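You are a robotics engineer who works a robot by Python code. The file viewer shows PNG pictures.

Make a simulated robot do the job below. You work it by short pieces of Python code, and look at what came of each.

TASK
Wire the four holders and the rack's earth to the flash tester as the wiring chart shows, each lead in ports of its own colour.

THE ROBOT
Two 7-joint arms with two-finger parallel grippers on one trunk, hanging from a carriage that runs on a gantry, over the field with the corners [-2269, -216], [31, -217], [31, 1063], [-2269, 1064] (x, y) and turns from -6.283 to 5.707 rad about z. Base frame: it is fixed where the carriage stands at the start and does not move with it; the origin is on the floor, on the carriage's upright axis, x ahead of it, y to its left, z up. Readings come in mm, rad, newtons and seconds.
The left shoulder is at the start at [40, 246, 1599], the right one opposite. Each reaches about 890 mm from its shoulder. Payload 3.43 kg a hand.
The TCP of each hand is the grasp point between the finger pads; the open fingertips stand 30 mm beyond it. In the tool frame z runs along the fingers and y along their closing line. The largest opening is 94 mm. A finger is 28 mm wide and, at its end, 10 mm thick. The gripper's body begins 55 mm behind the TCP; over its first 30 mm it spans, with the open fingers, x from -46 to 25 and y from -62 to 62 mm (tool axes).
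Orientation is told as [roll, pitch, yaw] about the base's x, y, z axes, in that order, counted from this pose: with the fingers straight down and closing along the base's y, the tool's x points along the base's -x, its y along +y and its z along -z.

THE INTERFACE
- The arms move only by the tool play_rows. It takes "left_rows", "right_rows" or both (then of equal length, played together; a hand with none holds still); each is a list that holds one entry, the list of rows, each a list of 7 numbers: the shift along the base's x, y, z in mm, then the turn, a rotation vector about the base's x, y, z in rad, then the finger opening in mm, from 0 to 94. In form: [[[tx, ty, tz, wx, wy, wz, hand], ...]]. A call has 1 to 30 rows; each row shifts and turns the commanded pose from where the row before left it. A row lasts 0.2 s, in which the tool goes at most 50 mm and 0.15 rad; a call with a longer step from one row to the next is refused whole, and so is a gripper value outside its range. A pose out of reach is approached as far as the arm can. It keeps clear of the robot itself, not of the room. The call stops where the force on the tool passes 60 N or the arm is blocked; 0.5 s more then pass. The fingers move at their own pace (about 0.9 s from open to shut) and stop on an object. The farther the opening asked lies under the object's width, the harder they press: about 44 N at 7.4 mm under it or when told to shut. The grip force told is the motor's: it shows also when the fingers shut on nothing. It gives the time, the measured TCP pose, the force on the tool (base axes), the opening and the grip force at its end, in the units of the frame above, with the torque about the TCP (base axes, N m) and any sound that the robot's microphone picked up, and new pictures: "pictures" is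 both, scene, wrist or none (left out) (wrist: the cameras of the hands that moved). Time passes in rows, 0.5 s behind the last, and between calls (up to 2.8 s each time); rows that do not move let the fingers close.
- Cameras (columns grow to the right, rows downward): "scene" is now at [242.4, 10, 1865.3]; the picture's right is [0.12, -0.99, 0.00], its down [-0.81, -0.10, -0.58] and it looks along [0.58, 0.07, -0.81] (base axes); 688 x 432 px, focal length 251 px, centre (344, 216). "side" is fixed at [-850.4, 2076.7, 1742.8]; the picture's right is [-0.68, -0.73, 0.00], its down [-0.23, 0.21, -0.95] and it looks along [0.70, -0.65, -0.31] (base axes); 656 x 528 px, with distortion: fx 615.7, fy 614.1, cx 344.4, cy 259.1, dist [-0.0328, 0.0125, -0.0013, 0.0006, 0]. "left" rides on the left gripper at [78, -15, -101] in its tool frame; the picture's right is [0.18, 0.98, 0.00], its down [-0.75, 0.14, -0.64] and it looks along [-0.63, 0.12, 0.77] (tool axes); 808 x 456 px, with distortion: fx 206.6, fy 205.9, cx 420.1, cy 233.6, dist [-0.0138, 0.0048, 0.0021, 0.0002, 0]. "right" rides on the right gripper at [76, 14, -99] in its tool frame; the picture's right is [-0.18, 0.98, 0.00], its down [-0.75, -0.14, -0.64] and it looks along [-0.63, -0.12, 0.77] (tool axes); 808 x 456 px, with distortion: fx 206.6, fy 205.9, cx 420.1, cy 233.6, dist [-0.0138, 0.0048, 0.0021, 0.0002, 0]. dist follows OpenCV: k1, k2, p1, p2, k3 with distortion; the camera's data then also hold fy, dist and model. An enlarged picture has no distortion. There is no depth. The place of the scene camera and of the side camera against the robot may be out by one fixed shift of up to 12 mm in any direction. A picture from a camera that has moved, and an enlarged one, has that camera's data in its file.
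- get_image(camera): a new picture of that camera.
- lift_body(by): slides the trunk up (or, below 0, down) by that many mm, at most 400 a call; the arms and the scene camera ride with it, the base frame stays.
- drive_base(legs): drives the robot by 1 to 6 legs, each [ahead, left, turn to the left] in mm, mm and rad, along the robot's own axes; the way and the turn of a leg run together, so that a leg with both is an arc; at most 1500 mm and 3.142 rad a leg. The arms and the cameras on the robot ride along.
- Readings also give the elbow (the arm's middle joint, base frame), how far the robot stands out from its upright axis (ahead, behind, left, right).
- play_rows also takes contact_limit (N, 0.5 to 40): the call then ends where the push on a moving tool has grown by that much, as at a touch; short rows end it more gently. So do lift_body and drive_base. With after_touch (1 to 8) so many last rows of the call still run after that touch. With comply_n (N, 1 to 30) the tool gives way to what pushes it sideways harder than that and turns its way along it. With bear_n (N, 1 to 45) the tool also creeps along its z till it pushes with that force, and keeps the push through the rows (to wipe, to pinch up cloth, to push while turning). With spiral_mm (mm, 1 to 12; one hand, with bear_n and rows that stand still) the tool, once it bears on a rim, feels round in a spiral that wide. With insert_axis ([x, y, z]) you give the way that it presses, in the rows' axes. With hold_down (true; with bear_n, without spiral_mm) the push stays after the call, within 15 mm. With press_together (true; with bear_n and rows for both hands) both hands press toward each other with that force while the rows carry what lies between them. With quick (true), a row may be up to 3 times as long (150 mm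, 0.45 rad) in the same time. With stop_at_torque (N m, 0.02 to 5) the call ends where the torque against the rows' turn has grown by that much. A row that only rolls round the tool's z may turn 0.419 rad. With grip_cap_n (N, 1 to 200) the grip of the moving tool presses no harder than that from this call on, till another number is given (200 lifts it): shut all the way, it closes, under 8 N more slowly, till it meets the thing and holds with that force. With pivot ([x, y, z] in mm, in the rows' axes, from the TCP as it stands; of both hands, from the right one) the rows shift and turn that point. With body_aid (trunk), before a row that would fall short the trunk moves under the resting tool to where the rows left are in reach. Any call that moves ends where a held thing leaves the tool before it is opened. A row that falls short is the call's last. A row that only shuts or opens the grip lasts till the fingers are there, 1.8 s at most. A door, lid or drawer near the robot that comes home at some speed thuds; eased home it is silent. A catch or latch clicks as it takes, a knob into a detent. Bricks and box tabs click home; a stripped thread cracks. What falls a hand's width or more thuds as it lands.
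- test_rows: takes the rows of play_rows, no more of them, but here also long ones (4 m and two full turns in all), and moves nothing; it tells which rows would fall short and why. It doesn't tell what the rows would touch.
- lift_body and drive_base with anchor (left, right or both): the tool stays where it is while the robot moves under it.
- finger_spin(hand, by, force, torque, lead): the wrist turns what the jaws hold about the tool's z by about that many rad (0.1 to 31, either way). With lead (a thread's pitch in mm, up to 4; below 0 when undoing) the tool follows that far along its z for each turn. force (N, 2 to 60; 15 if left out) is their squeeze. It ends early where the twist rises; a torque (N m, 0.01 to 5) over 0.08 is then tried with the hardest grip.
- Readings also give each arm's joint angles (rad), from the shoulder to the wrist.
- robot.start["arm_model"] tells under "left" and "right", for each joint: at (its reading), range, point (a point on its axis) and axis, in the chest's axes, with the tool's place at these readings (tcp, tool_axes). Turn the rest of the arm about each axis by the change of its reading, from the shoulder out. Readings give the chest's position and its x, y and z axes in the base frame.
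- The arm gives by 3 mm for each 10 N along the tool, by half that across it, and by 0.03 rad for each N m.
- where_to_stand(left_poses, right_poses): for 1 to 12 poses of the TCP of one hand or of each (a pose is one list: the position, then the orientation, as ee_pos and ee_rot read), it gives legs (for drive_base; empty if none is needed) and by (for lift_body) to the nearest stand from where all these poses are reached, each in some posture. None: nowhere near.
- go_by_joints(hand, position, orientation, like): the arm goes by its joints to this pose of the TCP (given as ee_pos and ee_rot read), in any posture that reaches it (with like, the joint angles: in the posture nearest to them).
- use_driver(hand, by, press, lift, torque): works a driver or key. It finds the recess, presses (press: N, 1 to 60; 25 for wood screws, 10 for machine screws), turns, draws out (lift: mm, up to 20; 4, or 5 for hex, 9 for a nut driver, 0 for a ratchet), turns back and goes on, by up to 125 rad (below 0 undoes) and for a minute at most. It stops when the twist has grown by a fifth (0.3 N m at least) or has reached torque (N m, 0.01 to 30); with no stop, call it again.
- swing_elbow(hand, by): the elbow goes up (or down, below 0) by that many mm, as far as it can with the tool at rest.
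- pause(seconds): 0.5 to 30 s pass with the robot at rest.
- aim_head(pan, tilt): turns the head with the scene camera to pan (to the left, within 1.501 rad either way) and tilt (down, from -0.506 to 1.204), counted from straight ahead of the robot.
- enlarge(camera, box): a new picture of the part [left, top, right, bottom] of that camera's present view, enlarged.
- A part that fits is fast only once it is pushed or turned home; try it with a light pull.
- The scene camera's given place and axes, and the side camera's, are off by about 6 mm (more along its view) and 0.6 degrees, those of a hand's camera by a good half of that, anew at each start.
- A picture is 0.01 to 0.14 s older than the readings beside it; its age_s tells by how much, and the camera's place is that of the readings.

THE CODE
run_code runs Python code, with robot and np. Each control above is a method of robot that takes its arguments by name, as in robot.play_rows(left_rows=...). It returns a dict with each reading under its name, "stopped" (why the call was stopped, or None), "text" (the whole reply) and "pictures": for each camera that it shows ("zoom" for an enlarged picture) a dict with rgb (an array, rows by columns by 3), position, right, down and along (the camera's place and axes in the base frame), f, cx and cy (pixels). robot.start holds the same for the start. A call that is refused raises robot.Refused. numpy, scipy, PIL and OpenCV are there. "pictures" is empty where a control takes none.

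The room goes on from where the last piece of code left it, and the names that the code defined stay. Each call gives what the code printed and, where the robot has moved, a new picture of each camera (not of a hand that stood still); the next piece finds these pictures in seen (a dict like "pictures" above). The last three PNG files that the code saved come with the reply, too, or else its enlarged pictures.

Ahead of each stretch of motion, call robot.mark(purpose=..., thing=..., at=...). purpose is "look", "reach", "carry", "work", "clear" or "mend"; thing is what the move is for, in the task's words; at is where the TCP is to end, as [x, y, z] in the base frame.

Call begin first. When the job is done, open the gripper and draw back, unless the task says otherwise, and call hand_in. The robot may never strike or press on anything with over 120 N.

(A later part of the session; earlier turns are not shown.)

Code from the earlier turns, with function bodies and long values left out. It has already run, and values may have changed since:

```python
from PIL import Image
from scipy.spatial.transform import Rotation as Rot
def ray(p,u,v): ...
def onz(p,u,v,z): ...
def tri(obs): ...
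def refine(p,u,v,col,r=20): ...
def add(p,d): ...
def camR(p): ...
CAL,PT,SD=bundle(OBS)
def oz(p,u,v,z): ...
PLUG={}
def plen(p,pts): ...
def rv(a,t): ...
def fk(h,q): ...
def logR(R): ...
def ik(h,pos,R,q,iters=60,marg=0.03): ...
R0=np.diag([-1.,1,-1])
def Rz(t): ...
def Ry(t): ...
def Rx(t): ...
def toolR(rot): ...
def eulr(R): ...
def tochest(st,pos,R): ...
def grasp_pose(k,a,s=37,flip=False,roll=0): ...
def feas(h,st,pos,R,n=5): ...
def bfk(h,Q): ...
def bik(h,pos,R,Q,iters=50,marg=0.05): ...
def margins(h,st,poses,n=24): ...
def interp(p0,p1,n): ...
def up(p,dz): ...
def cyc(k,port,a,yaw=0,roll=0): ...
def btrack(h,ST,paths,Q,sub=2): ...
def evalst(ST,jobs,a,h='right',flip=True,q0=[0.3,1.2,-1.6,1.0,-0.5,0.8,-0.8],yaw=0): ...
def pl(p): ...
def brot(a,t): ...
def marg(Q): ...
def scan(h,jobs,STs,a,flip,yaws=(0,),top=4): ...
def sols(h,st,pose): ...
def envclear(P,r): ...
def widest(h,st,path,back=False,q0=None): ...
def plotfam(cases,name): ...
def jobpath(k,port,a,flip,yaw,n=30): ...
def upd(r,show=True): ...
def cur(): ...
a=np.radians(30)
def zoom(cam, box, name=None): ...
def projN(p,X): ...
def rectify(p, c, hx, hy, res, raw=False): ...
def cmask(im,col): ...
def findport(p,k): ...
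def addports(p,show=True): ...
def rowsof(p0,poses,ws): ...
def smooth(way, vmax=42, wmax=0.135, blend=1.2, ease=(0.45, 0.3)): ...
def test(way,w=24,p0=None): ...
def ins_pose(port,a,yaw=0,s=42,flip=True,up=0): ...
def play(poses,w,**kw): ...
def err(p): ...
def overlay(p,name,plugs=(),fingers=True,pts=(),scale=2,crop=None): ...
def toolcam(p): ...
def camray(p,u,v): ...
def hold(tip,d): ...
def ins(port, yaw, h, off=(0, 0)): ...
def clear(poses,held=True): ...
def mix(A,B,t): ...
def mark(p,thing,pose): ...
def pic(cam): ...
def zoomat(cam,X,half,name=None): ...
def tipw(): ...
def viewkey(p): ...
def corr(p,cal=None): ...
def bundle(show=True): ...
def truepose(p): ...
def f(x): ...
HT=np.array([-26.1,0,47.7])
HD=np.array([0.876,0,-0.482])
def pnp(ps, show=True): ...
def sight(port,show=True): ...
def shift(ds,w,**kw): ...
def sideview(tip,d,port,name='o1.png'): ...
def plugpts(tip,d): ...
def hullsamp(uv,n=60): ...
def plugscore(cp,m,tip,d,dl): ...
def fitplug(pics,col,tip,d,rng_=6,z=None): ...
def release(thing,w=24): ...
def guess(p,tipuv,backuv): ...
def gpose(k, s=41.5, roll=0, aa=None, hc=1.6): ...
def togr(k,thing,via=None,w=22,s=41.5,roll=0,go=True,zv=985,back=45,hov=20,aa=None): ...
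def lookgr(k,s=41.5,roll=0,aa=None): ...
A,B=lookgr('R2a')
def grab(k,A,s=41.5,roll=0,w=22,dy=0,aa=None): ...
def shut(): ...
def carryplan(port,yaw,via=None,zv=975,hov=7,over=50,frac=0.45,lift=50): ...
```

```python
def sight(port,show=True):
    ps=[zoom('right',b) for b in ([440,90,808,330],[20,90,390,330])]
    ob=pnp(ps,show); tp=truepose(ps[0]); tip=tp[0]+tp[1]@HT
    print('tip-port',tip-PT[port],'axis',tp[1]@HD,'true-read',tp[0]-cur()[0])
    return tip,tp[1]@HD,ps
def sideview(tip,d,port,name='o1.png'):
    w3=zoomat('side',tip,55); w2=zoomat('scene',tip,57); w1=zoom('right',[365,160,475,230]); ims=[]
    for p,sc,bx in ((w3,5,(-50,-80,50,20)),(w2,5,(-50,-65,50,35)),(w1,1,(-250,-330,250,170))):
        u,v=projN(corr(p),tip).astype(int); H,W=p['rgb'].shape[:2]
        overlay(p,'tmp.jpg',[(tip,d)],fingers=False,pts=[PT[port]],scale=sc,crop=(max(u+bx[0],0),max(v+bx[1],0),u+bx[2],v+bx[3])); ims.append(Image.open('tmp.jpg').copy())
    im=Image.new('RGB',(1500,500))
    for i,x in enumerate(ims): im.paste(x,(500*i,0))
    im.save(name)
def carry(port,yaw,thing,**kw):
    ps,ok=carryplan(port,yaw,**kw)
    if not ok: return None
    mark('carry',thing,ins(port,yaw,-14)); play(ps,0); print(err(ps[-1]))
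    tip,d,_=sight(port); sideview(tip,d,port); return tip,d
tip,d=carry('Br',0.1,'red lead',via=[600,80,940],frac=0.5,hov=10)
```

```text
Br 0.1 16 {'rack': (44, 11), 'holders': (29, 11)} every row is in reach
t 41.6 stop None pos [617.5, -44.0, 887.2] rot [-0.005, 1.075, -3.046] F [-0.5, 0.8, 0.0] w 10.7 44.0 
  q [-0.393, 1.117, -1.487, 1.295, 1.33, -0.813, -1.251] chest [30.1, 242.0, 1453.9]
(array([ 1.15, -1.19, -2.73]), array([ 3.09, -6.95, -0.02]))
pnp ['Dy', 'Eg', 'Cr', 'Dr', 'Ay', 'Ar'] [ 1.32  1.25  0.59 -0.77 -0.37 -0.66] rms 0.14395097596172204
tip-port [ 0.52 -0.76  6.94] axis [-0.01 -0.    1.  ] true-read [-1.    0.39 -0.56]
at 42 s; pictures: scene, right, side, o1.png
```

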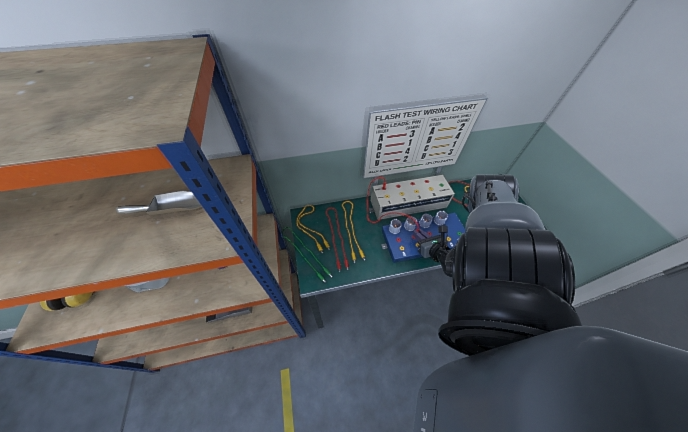

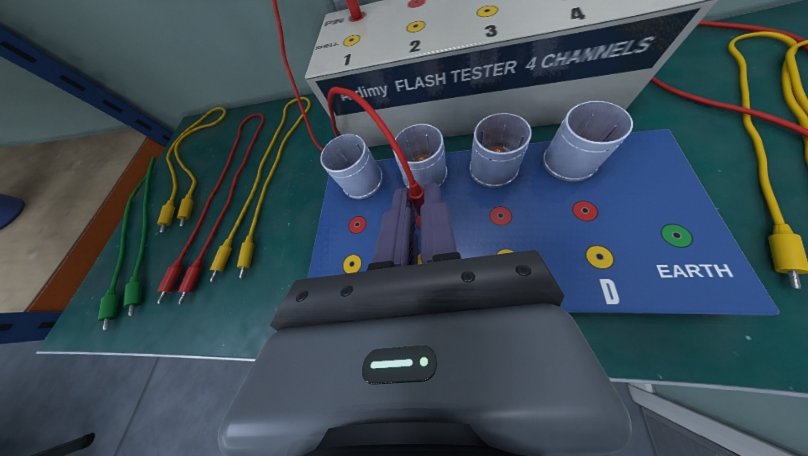

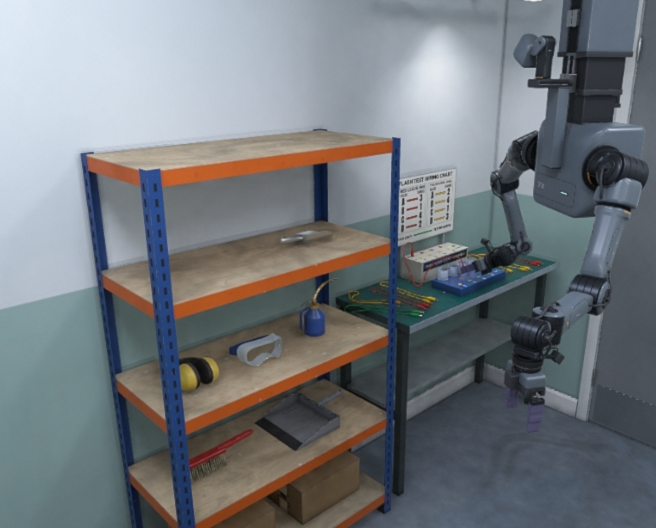

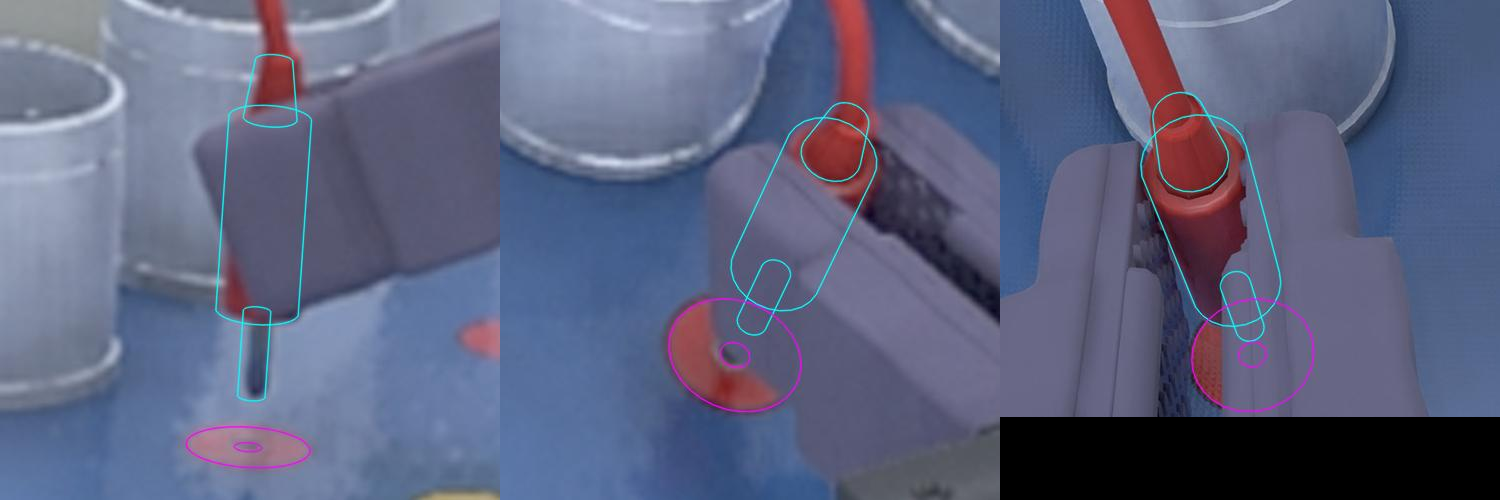

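```python
def insert(port,tip,thing,extra=(0,0)):
    e=PT[port]-tip; e[:2]+=extra; h=-e[2]; mark('work',thing,(cur()[0]+e+[0,0,-14],0))
    d1=max(h-3,0.5); z0=cur()[0][2]
    rows=[(e[0]*0.6,e[1]*0.6,-d1*0.5),(e[0]*0.4,e[1]*0.4,-d1*0.5)]+[(0,0,-1.5)]*6
    r=shift(rows,0,contact_limit=6); depth=z0-cur()[0][2]-h; print('depth',round(depth,1))
    if r['stopped'] and depth<3: print('ON THE RIM'); return False
    return home(port,depth)
def home(port,depth):
    rem=14-depth+6; n=int(np.ceil(rem/2.0))
    r=shift([(0,0,-rem/n)]*n,0,contact_limit=25); print('heard',r.get('heard'))
    tip,d,_=sight(port); sideview(tip,d,port); return r.get('heard')
res=insert('Br',tip,'red lead',(0.3,0.3))
```

```text
t 43.6 stop None pos [618.3, -41.8, 876.1] rot [-0.004, 1.081, -3.045] F [1.3, -0.5, 2.0] w 10.7 44.0 
  q [-0.386, 1.08, -1.48, 1.241, 1.307, -0.806, -1.232] chest [30.3, 242.0, 1454.0]
depth 4.2
t 45.4 stop None pos [619.4, -42.1, 865.5] rot [-0.017, 1.095, -3.057] F [-5.3, 3.8, 22.7] w 10.7 44.3 
  q [-0.38, 1.037, -1.473, 1.173, 1.295, -0.794, -1.211] chest [30.1, 241.6, 1453.7]
heard snap
pnp ['Dy', 'Eg', 'Cr', 'Dr', 'Ay', 'Ar'] [ 0.85  2.27  0.07 -1.39 -0.35 -1.15] rms 0.18546484619148698
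tip-port [  1.26   0.24 -14.3 ] axis [-0.03 -0.01  1.  ] true-read [-2.96 -0.91 -0.66]
at 45 s; pictures: scene, right, side, o1.png
```

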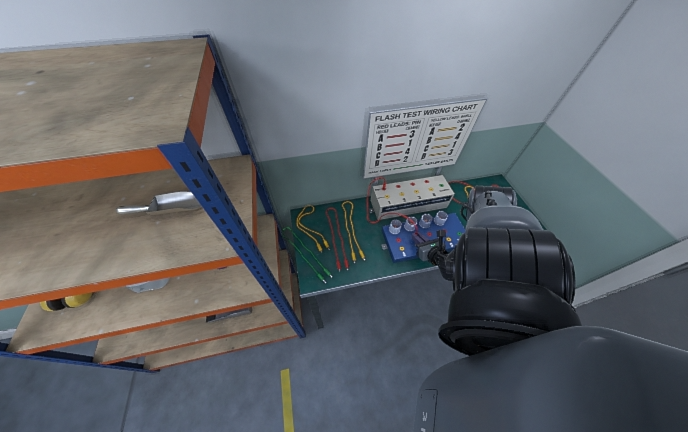

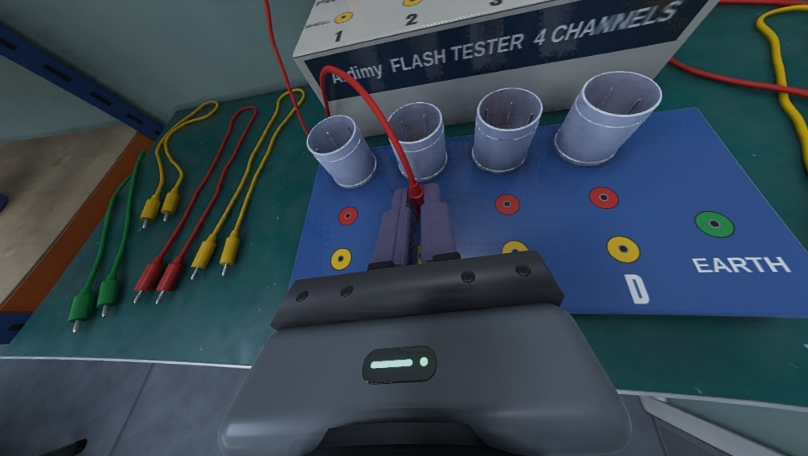

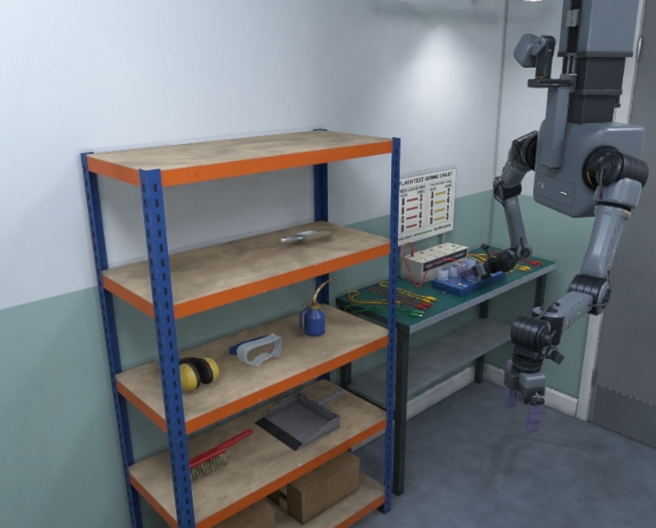

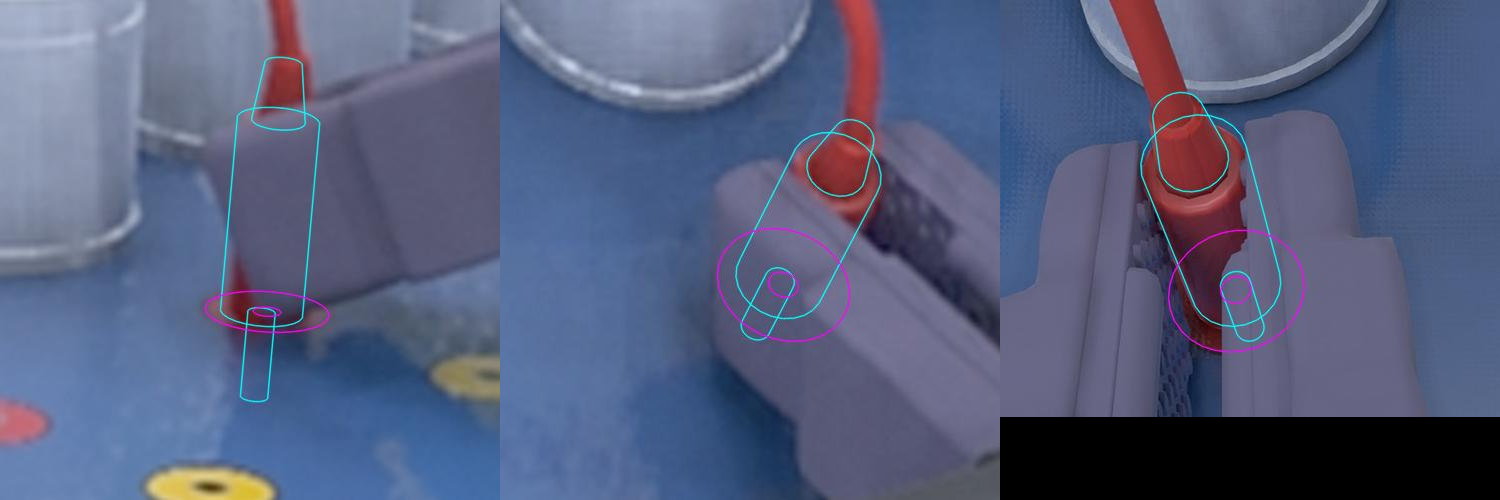

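```python
r=release('red lead')
def refit(keys,rng_=3,X=None):
    X=np.mean([PLUG[k][0]+25*PLUG[k][1] for k in keys],0) if X is None else X
    w2=zoomat('scene',X,57)
    for k in keys: print(k,end=' '); PLUG[k]=fitplug([w2],k[0].lower(),*PLUG[k],rng_)
    overlay(w2,'o3.png',[PLUG[k] for k in keys],fingers=False,scale=1); return w2
w2=refit(['R1b','R1a','Y2a','Y2b'])
def gpose(k,s=43,roll=0,aa=None,hc=1.8):
    tip,d=PLUG[k]; R=Rz(np.arctan2(d[1],d[0]))@Rx(roll)@Ry(a if aa is None else aa)@R0@Rz(np.pi)
    C=tip+d*s+np.array([0,0,-6+hc]); return C-R@np.array([14,0,30.]),R
g=togr('R1b','red lead',via=[580,120,950],s=43)
if g is not None: A,B=lookgr('R1b')
```

```text
t 46.3 stop None pos [617.8, -41.5, 868.2] rot [-0.013, 1.076, -3.058] F [-0.1, -0.9, -0.1] w 24.4 0.1 
  q [-0.384, 1.063, -1.468, 1.218, 1.281, -0.801, -1.211] chest [29.7, 241.7, 1453.3]
R1b plug [570.05 258.32 804.7 ] deg -1.3 score 0.71
R1a plug [570.73 290.3  804.7 ] deg -1.4 score 0.71
Y2a plug [595.6  224.26 804.7 ] deg -3.5 score 0.63
Y2b plug [599.11 183.4  804.7 ] deg 7.7 score 0.66
16 {'bench': (23, 13), 'rack': (52, 0)} every row is in reach
t 50.0 stop None pos [617.4, 259.2, 852.7] rot [-0.002, -0.523, 3.121] F [0.4, -0.5, 0.1] w 22.4 0.1 
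  q [0.654, 0.892, -1.267, 0.663, -1.272, 0.361, -0.899] chest [29.7, 241.6, 1454.1]
(array([ 1.49,  1.95, -0.78]), array([ 1.72, -0.64,  1.74]))
hand plug [570.63 259.4  804.7 ] deg -1.6 score 0.74
scene plug [570.46 257.62 804.7 ] deg -0.6 score 0.65
at 50 s; pictures: scene, right, side, o3.png, o1.png, o2.png
```

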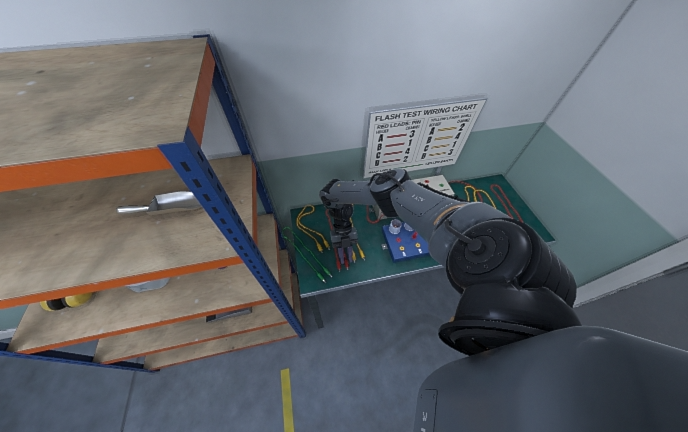

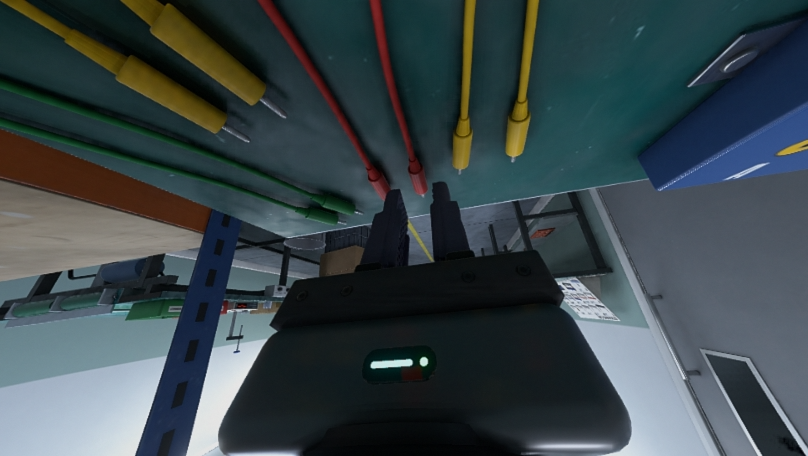

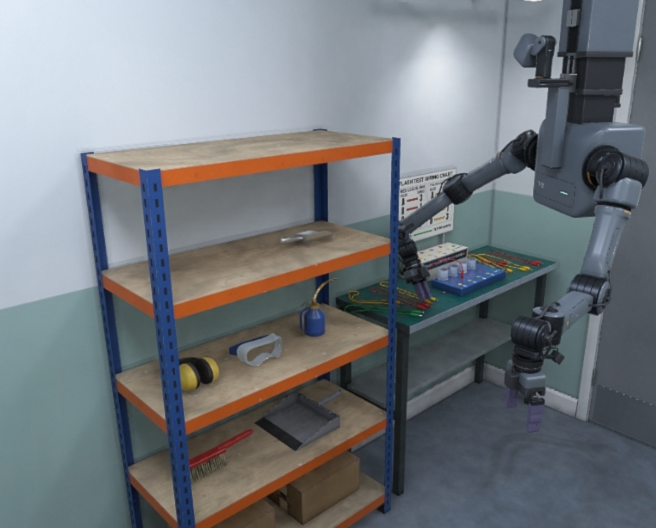

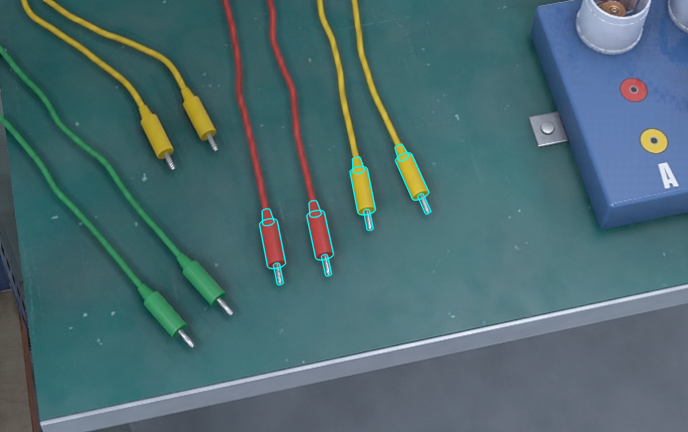

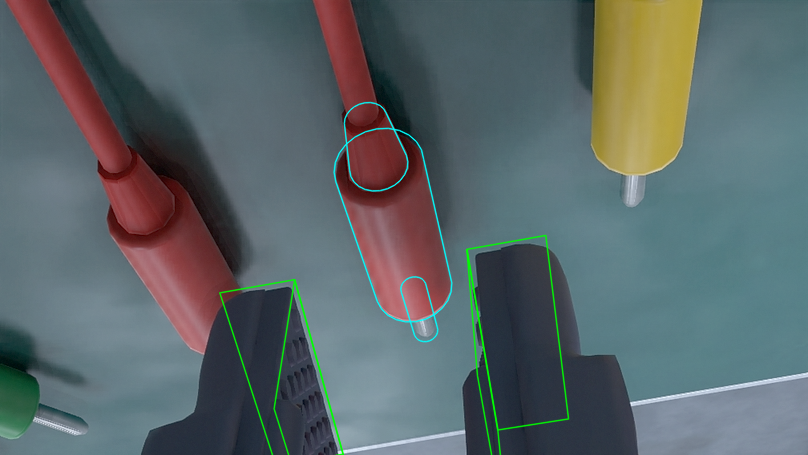

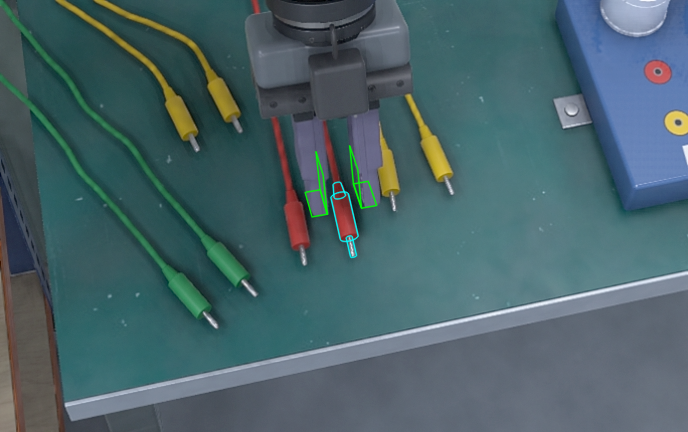

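```python
def grab(k,s=43,roll=0,w=22,dy=0,aa=None,z0=None):
    # aim from the hand camera's picture (sideways) and from both cameras (along the plug)
    w1=zoomat('right',PLUG[k][0]+PLUG[k][1]*30,70); Bs=PLUG[k]
    A=fitplug([w1],k[0].lower(),*PLUG[k],3); tp=truepose(w1); c=cur()
    tipA=A[0]-(tp[0]-c[0])*[1,1,0]; d=A[1]+Bs[1]; d/=np.linalg.norm(d)
    tipA=tipA+d*0.5*((Bs[0]-tipA)@d); PLUG[k]=(tipA,d)
    g=gpose(k,s,roll,aa); g=(g[0]+dy*g[1][:,1],g[1]); H=c[0][2]-g[0][2]
    zs=sorted(set([z for z in (H-4,H-9,7,4.5,2.7,1.5,0.6,0) if z<=H-3]),reverse=True)
    r=play([up(g,z) for z in zs],w,contact_limit=4); print('err',err(g))
    if r['stopped'] and cur()[0][2]-g[0][2]>3: print('STOPPED HIGH'); zoom('right',[345,150,495,235],'w1.png'); return False
    r=shut(); w1=zoom('right',[365,160,475,230],'w1.png')
    return 9<r['right_gripper_width']<13
print(grab('R1b'))
for yaw in (0.15,-0.2): ps,ok=carryplan('3r',yaw,zv=1000,over=70)
```

```text
plug [570.64 259.39 804.7 ] deg -1.5 score 0.75
t 52.0 stop None pos [616.0, 255.6, 835.1] rot [-0.002, -0.519, 3.119] F [-0.3, 0.1, 0.0] w 22.4 0.1 
  q [0.681, 0.824, -1.382, 0.545, -1.225, 0.45, -0.92] chest [29.7, 241.7, 1453.7]
err (array([-0.22, -2.77,  1.62]), array([ 1.62, -4.64,  1.46]))
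t 52.8 stop None pos [616.1, 255.6, 835.2] rot [-0.002, -0.519, 3.119] F [-1.1, -0.4, -0.4] w 10.1 43.9 
  q [0.681, 0.824, -1.382, 0.545, -1.225, 0.45, -0.92] chest [29.7, 241.7, 1453.7]
True
3r 0.15 17 {'tester': (42, 12), 'chart': (25, 12), 'wall': (52, 12)} every row is in reach
3r -0.2 17 {'tester': (42, 12), 'chart': (24, 12), 'wall': (51, 12)} every row is in reach
at 53 s; pictures: scene, right, side, w1.png
```

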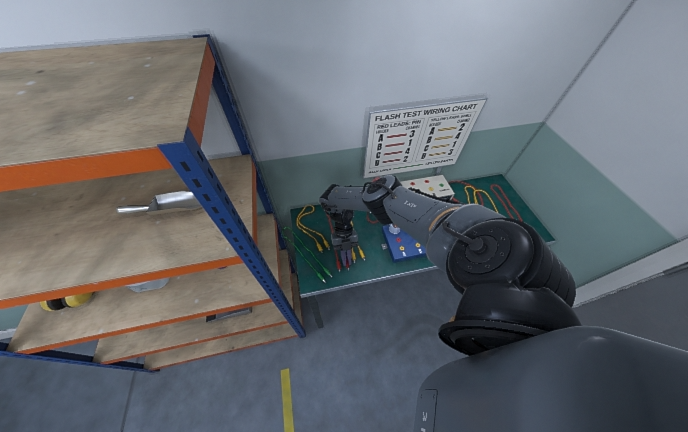

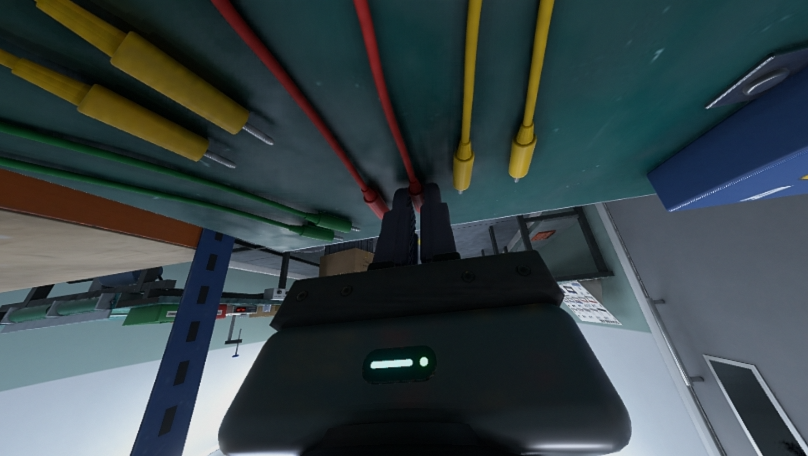

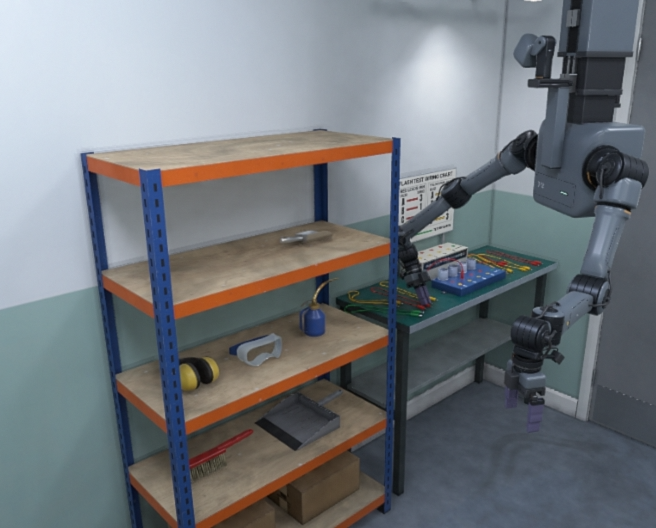

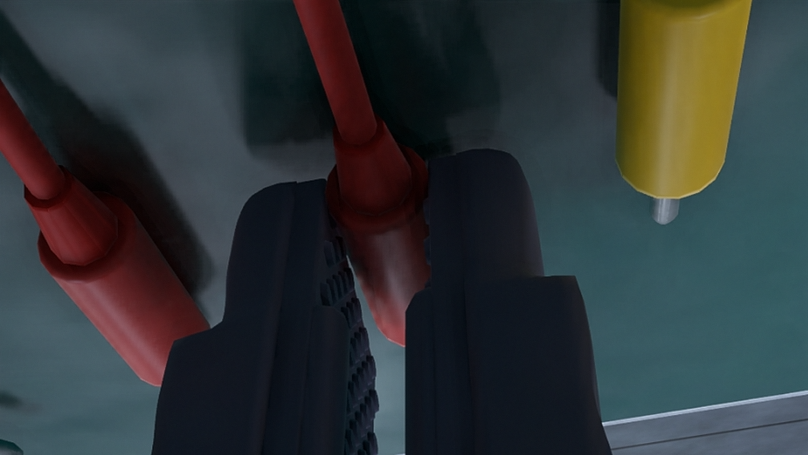

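```python
mark('mend','red lead',up(cur(),-2))
r=upd(robot.play_rows(right_rows=[[[0,0,0,0,0,0,17]]]),False)
r=shift([(0,0,-0.7)]*5,17,contact_limit=3)
r=shut(); w1=zoom('right',[365,160,475,230],'w1.png')
```

```text
t 55.0 stop stopped in row 4 (right hand): the force on the tool changed by as much as was asked; the commanded pose now lies on the row's line, as far along as the tool got pos [614.7, 255.5, 831.9] rot [-0.002, -0.521, 3.119] F [0.2, 0.0, 0.0] w 17.0 0.1 
  q [0.686, 0.81, -1.4, 0.52, -1.222, 0.466, -0.927] chest [29.7, 241.7, 1453.7]
t 55.8 stop None pos [614.8, 255.3, 831.9] rot [0.0, -0.519, 3.119] F [-0.2, -0.7, 0.9] w 10.3 44.4 
  q [0.686, 0.81, -1.4, 0.52, -1.222, 0.466, -0.927] chest [29.7, 241.6, 1453.7]
at 56 s; pictures: scene, side, w1.png
```

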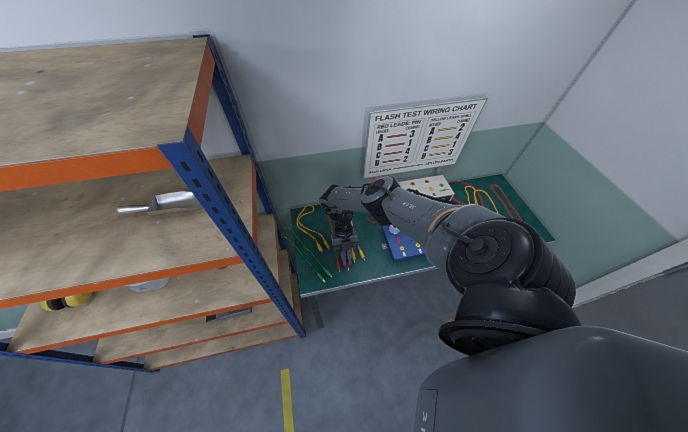

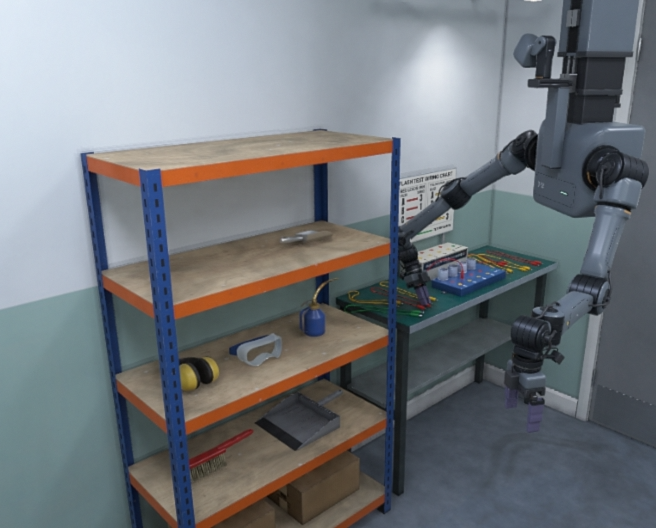

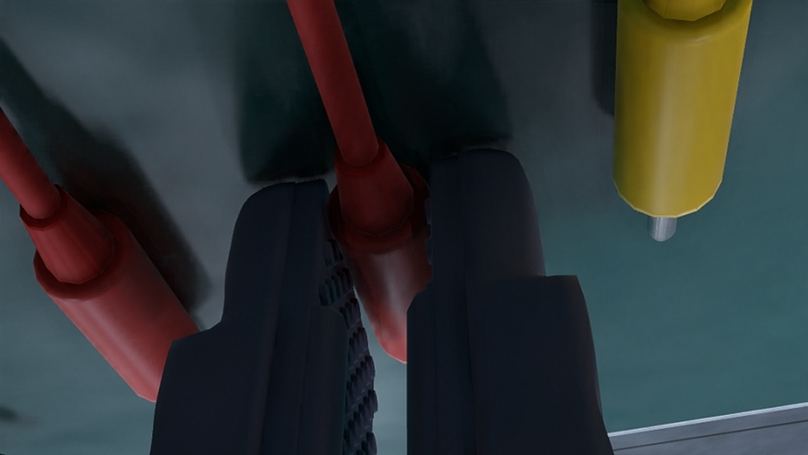

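```python
CMD=cur()
def play(poses,w,**kw):
    global CMD
    ws=w if isinstance(w,(list,np.ndarray)) else [w]*len(poses)
    c=cur()
    if CMD is None or np.linalg.norm(CMD[0]-c[0])>3.5 or Rot.from_matrix(CMD[1]@c[1].T).magnitude()>0.02: CMD=c
    p0=(0.7*CMD[0]+0.3*c[0],mix(CMD[1],c[1],0.5))
    r=upd(robot.play_rows(right_rows=[rowsof(p0,poses,ws)],**kw))
    CMD=cur() if r['stopped'] else poses[-1]
    return r
def shift(ds,w,**kw):
    global CMD
    r=upd(robot.play_rows(right_rows=[[[float(d[0]),float(d[1]),float(d[2]),0,0,0,w] for d in ds]],**kw))
    CMD=None
    return r
def grab(k,s=43,roll=0,w=22,dy=0,aa=None):
    w1=zoomat('right',PLUG[k][0]+PLUG[k][1]*30,70); Bs=PLUG[k]
    A=fitplug([w1],k[0].lower(),*PLUG[k],3); tp=truepose(w1); c=cur()
    tipA=A[0]-(tp[0]-c[0])*[1,1,0]; d=A[1]+Bs[1]; d/=np.linalg.norm(d)
    tipA=tipA+d*0.5*((Bs[0]-tipA)@d); PLUG[k]=(tipA,d)
    g=gpose(k,s,roll,aa); g=(g[0]+dy*g[1][:,1],g[1]); H=c[0][2]-g[0][2]
    zs=sorted(set([z for z in (H-4,H-9,6,3.5,2,1,0.2,-0.6,-1.4,-2.2,-3,-3.8,-4.6) if z<=H-3]),reverse=True)
    r=play([up(g,z) for z in zs],w,contact_limit=3); print('err',err(g))
    if cur()[0][2]-g[0][2]>1.5 or not r['stopped']: print('ODD STOP'); zoom('right',[345,150,495,235],'w1.png'); return False
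    r=shut(); w1=zoom('right',[365,160,475,230],'w1.png')
    return 9<r['right_gripper_width']<13
tip,d=carry('3r',0.15,'red lead',zv=1005,over=70,hov=8)
```

```text
3r 0.15 17 {'tester': (43, 12), 'chart': (25, 12), 'wall': (52, 12)} every row is in reach
t 59.6 stop None pos [845.4, -113.2, 951.9] rot [-0.001, 1.058, -2.996] F [0.5, -0.1, 0.6] w 10.3 44.4 
  q [-0.051, 1.288, -1.855, 0.775, 0.791, -0.508, -0.435] chest [29.7, 241.6, 1453.7]
(array([-0.41, -1.44, -0.08]), array([-0.96,  9.74, -3.53]))
pnp ['Tg', '4r', '1y', '2y', '2r'] [ 0.24  2.57 -0.95 -1.03  0.4   0.65] rms 3.095868419218353
tip-port [-2.65 -0.65  6.62] axis [0.01 0.   1.  ] true-read [-1.79  0.9  -1.01]
at 60 s; pictures: scene, right, side, o1.png
```

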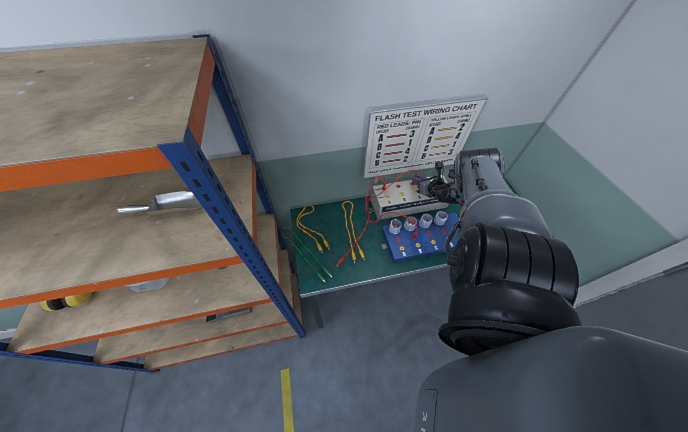

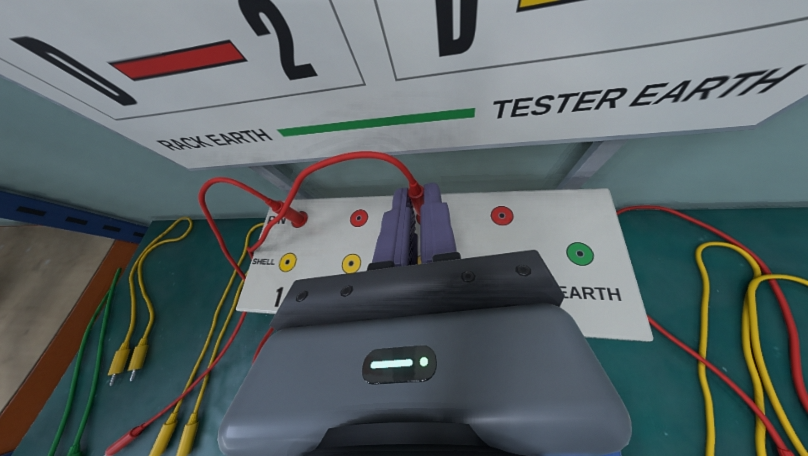

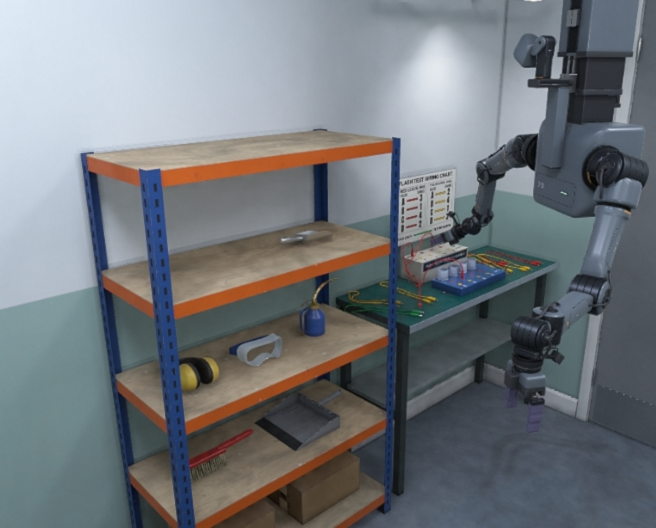

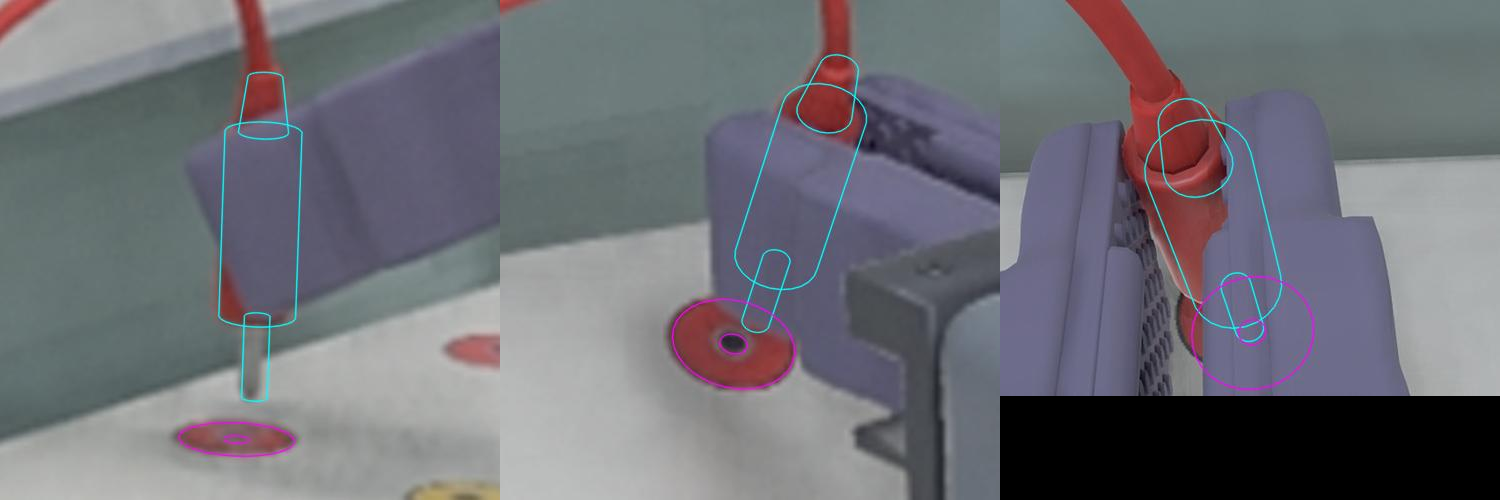

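```python
def same(p,q):
    for k in ('position','right','down','along'): p[k]=q[k]
    return p
def sight(port,show=True):
    global SP
    ps=[zoom('right',b) for b in ([440,90,808,330],[20,90,390,330])]; same(ps[1],ps[0]); SP=ps[0]
    ob=pnp(ps,show); tp=truepose(ps[0]); tip=tp[0]+tp[1]@HT
    print('tip-port',tip-PT[port],'axis',tp[1]@HD,'true-read',tp[0]-cur()[0])
    return tip,tp[1]@HD,ps
def sideview(tip,d,port,name='o1.png'):
    w3=zoomat('side',tip,55); w2=zoomat('scene',tip,57); w1=same(zoom('right',[365,160,475,230]),SP); ims=[]
    for p,sc,bx in ((w3,5,(-50,-80,50,20)),(w2,5,(-50,-65,50,35)),(w1,1,(-250,-330,250,170))):
        u,v=projN(corr(p),tip).astype(int); H,W=p['rgb'].shape[:2]
        overlay(p,'tmp.jpg',[(tip,d)],fingers=False,pts=[PT[port]],scale=sc,crop=(max(u+bx[0],0),max(v+bx[1],0),u+bx[2],v+bx[3])); ims.append(Image.open('tmp.jpg').copy())
    im=Image.new('RGB',(1500,500))
    for i,x in enumerate(ims): im.paste(x,(500*i,0))
    im.save(name)
tip,d,_=sight('3r'); sideview(tip,d,'3r')
```

```text
pnp ['Tg', '4r', '1y', '2y', '2r'] [ 1.58  2.83 -0.25 -1.11  0.35  0.18] rms 0.10523047665964516
tip-port [-2.82  0.27  6.65] axis [0.01 0.   1.  ] true-read [-1.95  1.82 -0.97]
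at 60 s; pictures: o1.png
```

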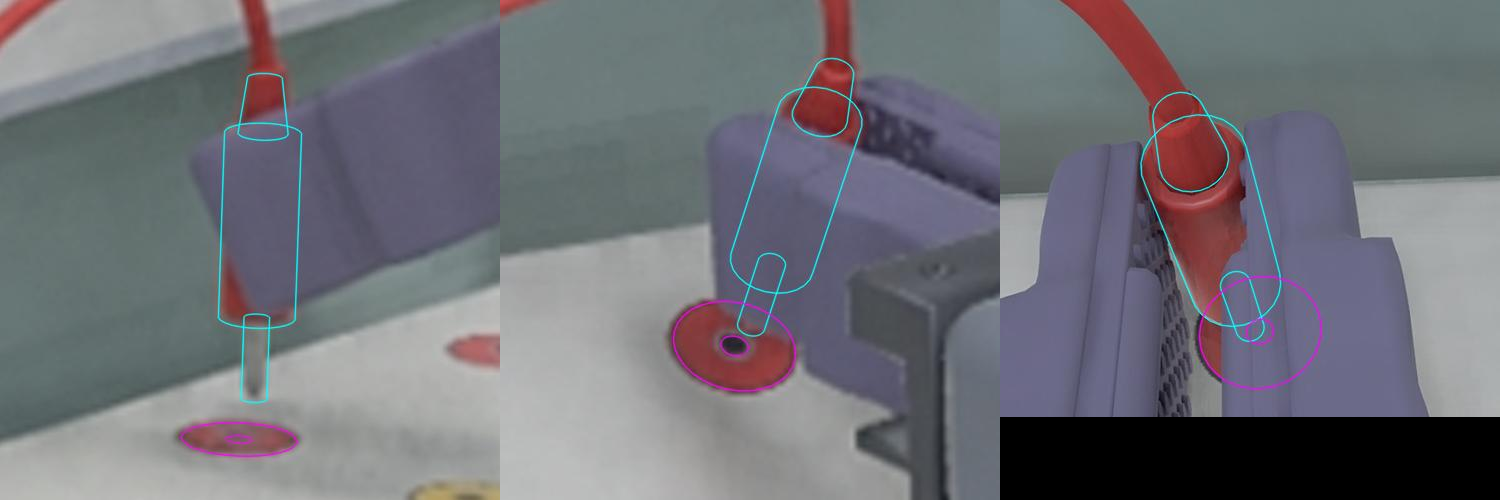

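```python
res=insert('3r',tip,'red lead')
w2=zoomat('scene',[640,230,805],57,'w2.png')
```

```text
t 62.5 stop stopped in row 8 (right hand): the force on the tool changed by as much as was asked; the commanded pose now lies on the row's line, as far along as the tool got pos [848.9, -112.4, 942.8] rot [-0.008, 1.061, -2.995] F [-1.0, 0.5, 0.5] w 10.3 44.0 
  q [-0.065, 1.239, -1.847, 0.693, 0.773, -0.49, -0.4] chest [29.7, 241.7, 1453.7]
depth 2.5
ON THE RIM
at 63 s; pictures: scene, right, side, w2.png
```

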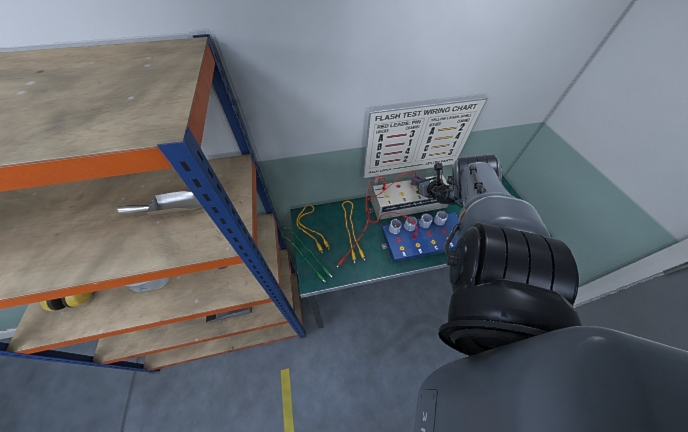

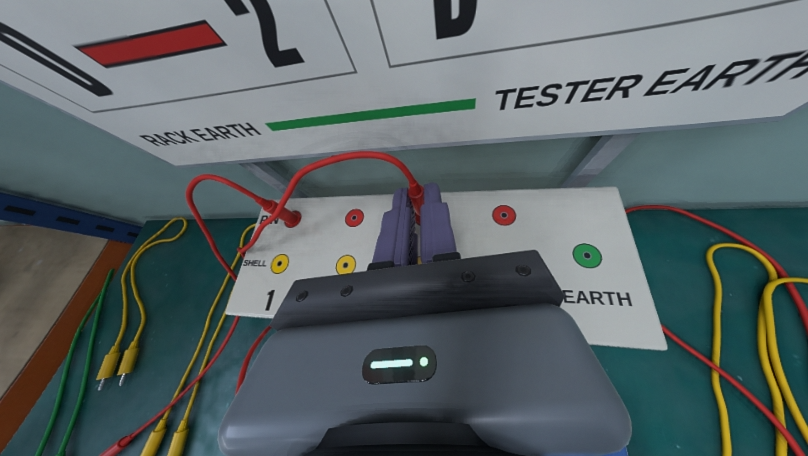

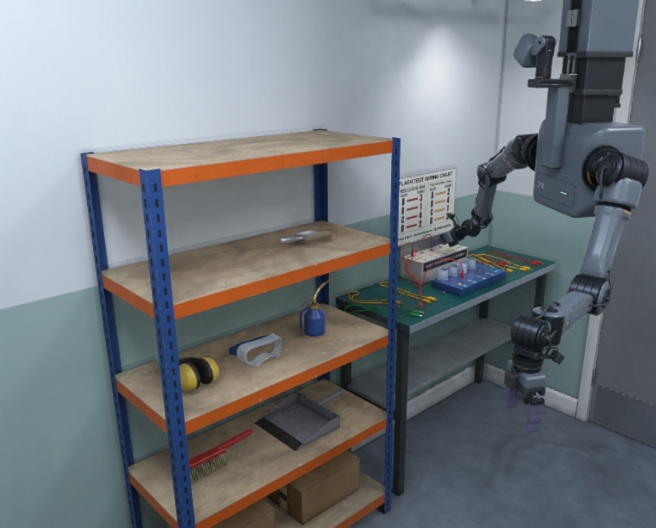

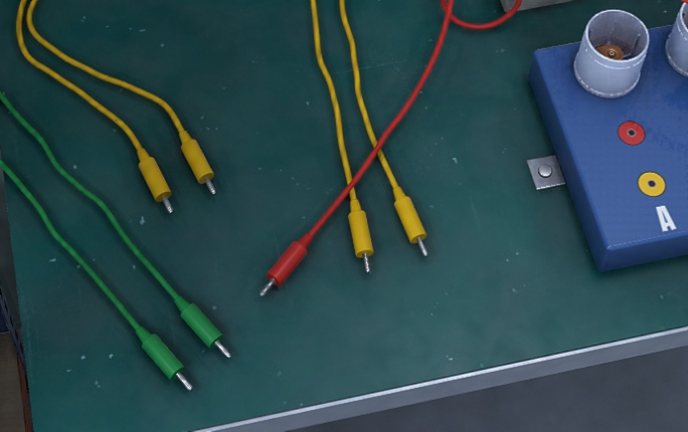

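```python
tip,d,_=sight('3r'); sideview(tip,d,'3r')
```

```text
pnp ['Tg', '4r', '1y', '2y', '2r'] [ 1.35  2.83 -0.58 -1.17 -0.46 -1.21] rms 0.26801037960350677
tip-port [ 0.68  0.01 -1.86] axis [ 0.01 -0.    1.  ] true-read [-2.02  0.64 -0.43]
at 63 s; pictures: o1.png
```

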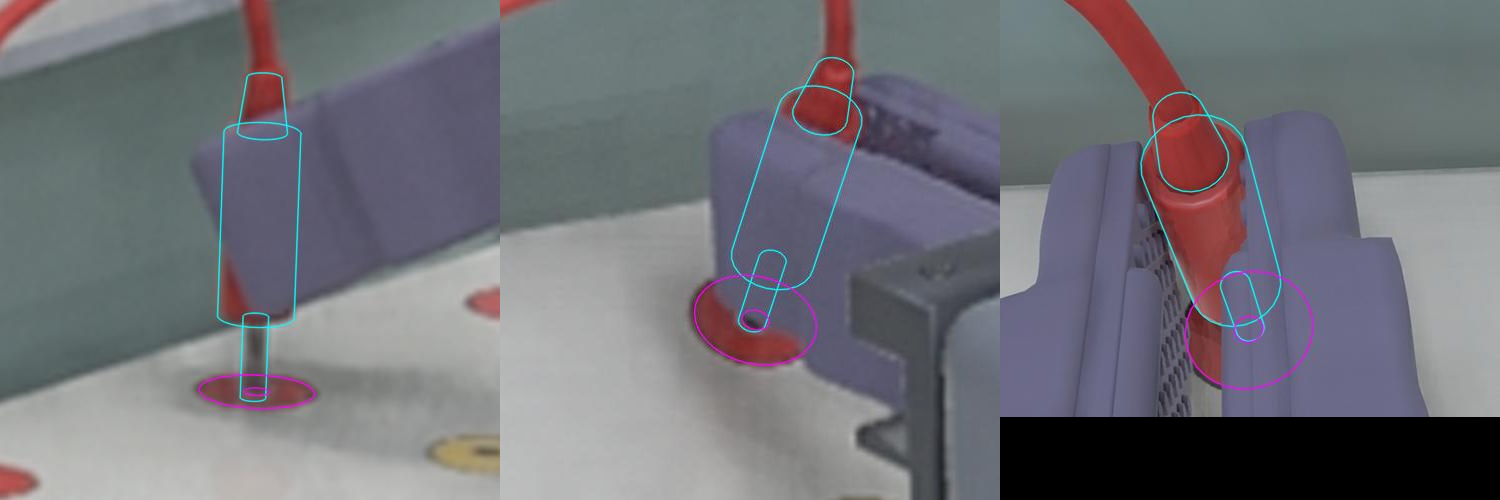

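```python
def home(port,depth,lat=(0,0)):
    rem=14-depth+6; n=int(np.ceil(rem/2.0))
    r=shift([(lat[0],lat[1],-rem/n)]+[(0,0,-rem/n)]*(n-1),0,contact_limit=25); print('heard',r.get('heard'))
    tip,d,_=sight(port); sideview(tip,d,port); return r.get('heard')
res=home('3r',1.9,(-0.7,0))
PLUG['R1a']=fitplug([w2],'r',*guess(w2,(262,294),(306,240)),3)
```

```text
t 65.4 stop None pos [848.8, -111.6, 930.0] rot [-0.013, 1.071, -2.998] F [-5.4, 2.4, 11.4] w 10.3 44.3 
  q [-0.087, 1.169, -1.838, 0.585, 0.759, -0.482, -0.36] chest [29.7, 241.6, 1453.8]
heard snap
pnp ['Tg', '4r', '1y', '2y', '2r'] [ 1.1   2.23  0.88 -1.05 -0.38 -1.62] rms 0.14014079876345023
tip-port [  0.68   0.27 -14.54] axis [-0. -0.  1.] true-read [-2.4  -0.19 -0.64]
plug [594.82 296.83 804.7 ] deg -48.9 score 0.71
at 65 s; pictures: scene, right, side, o1.png
```

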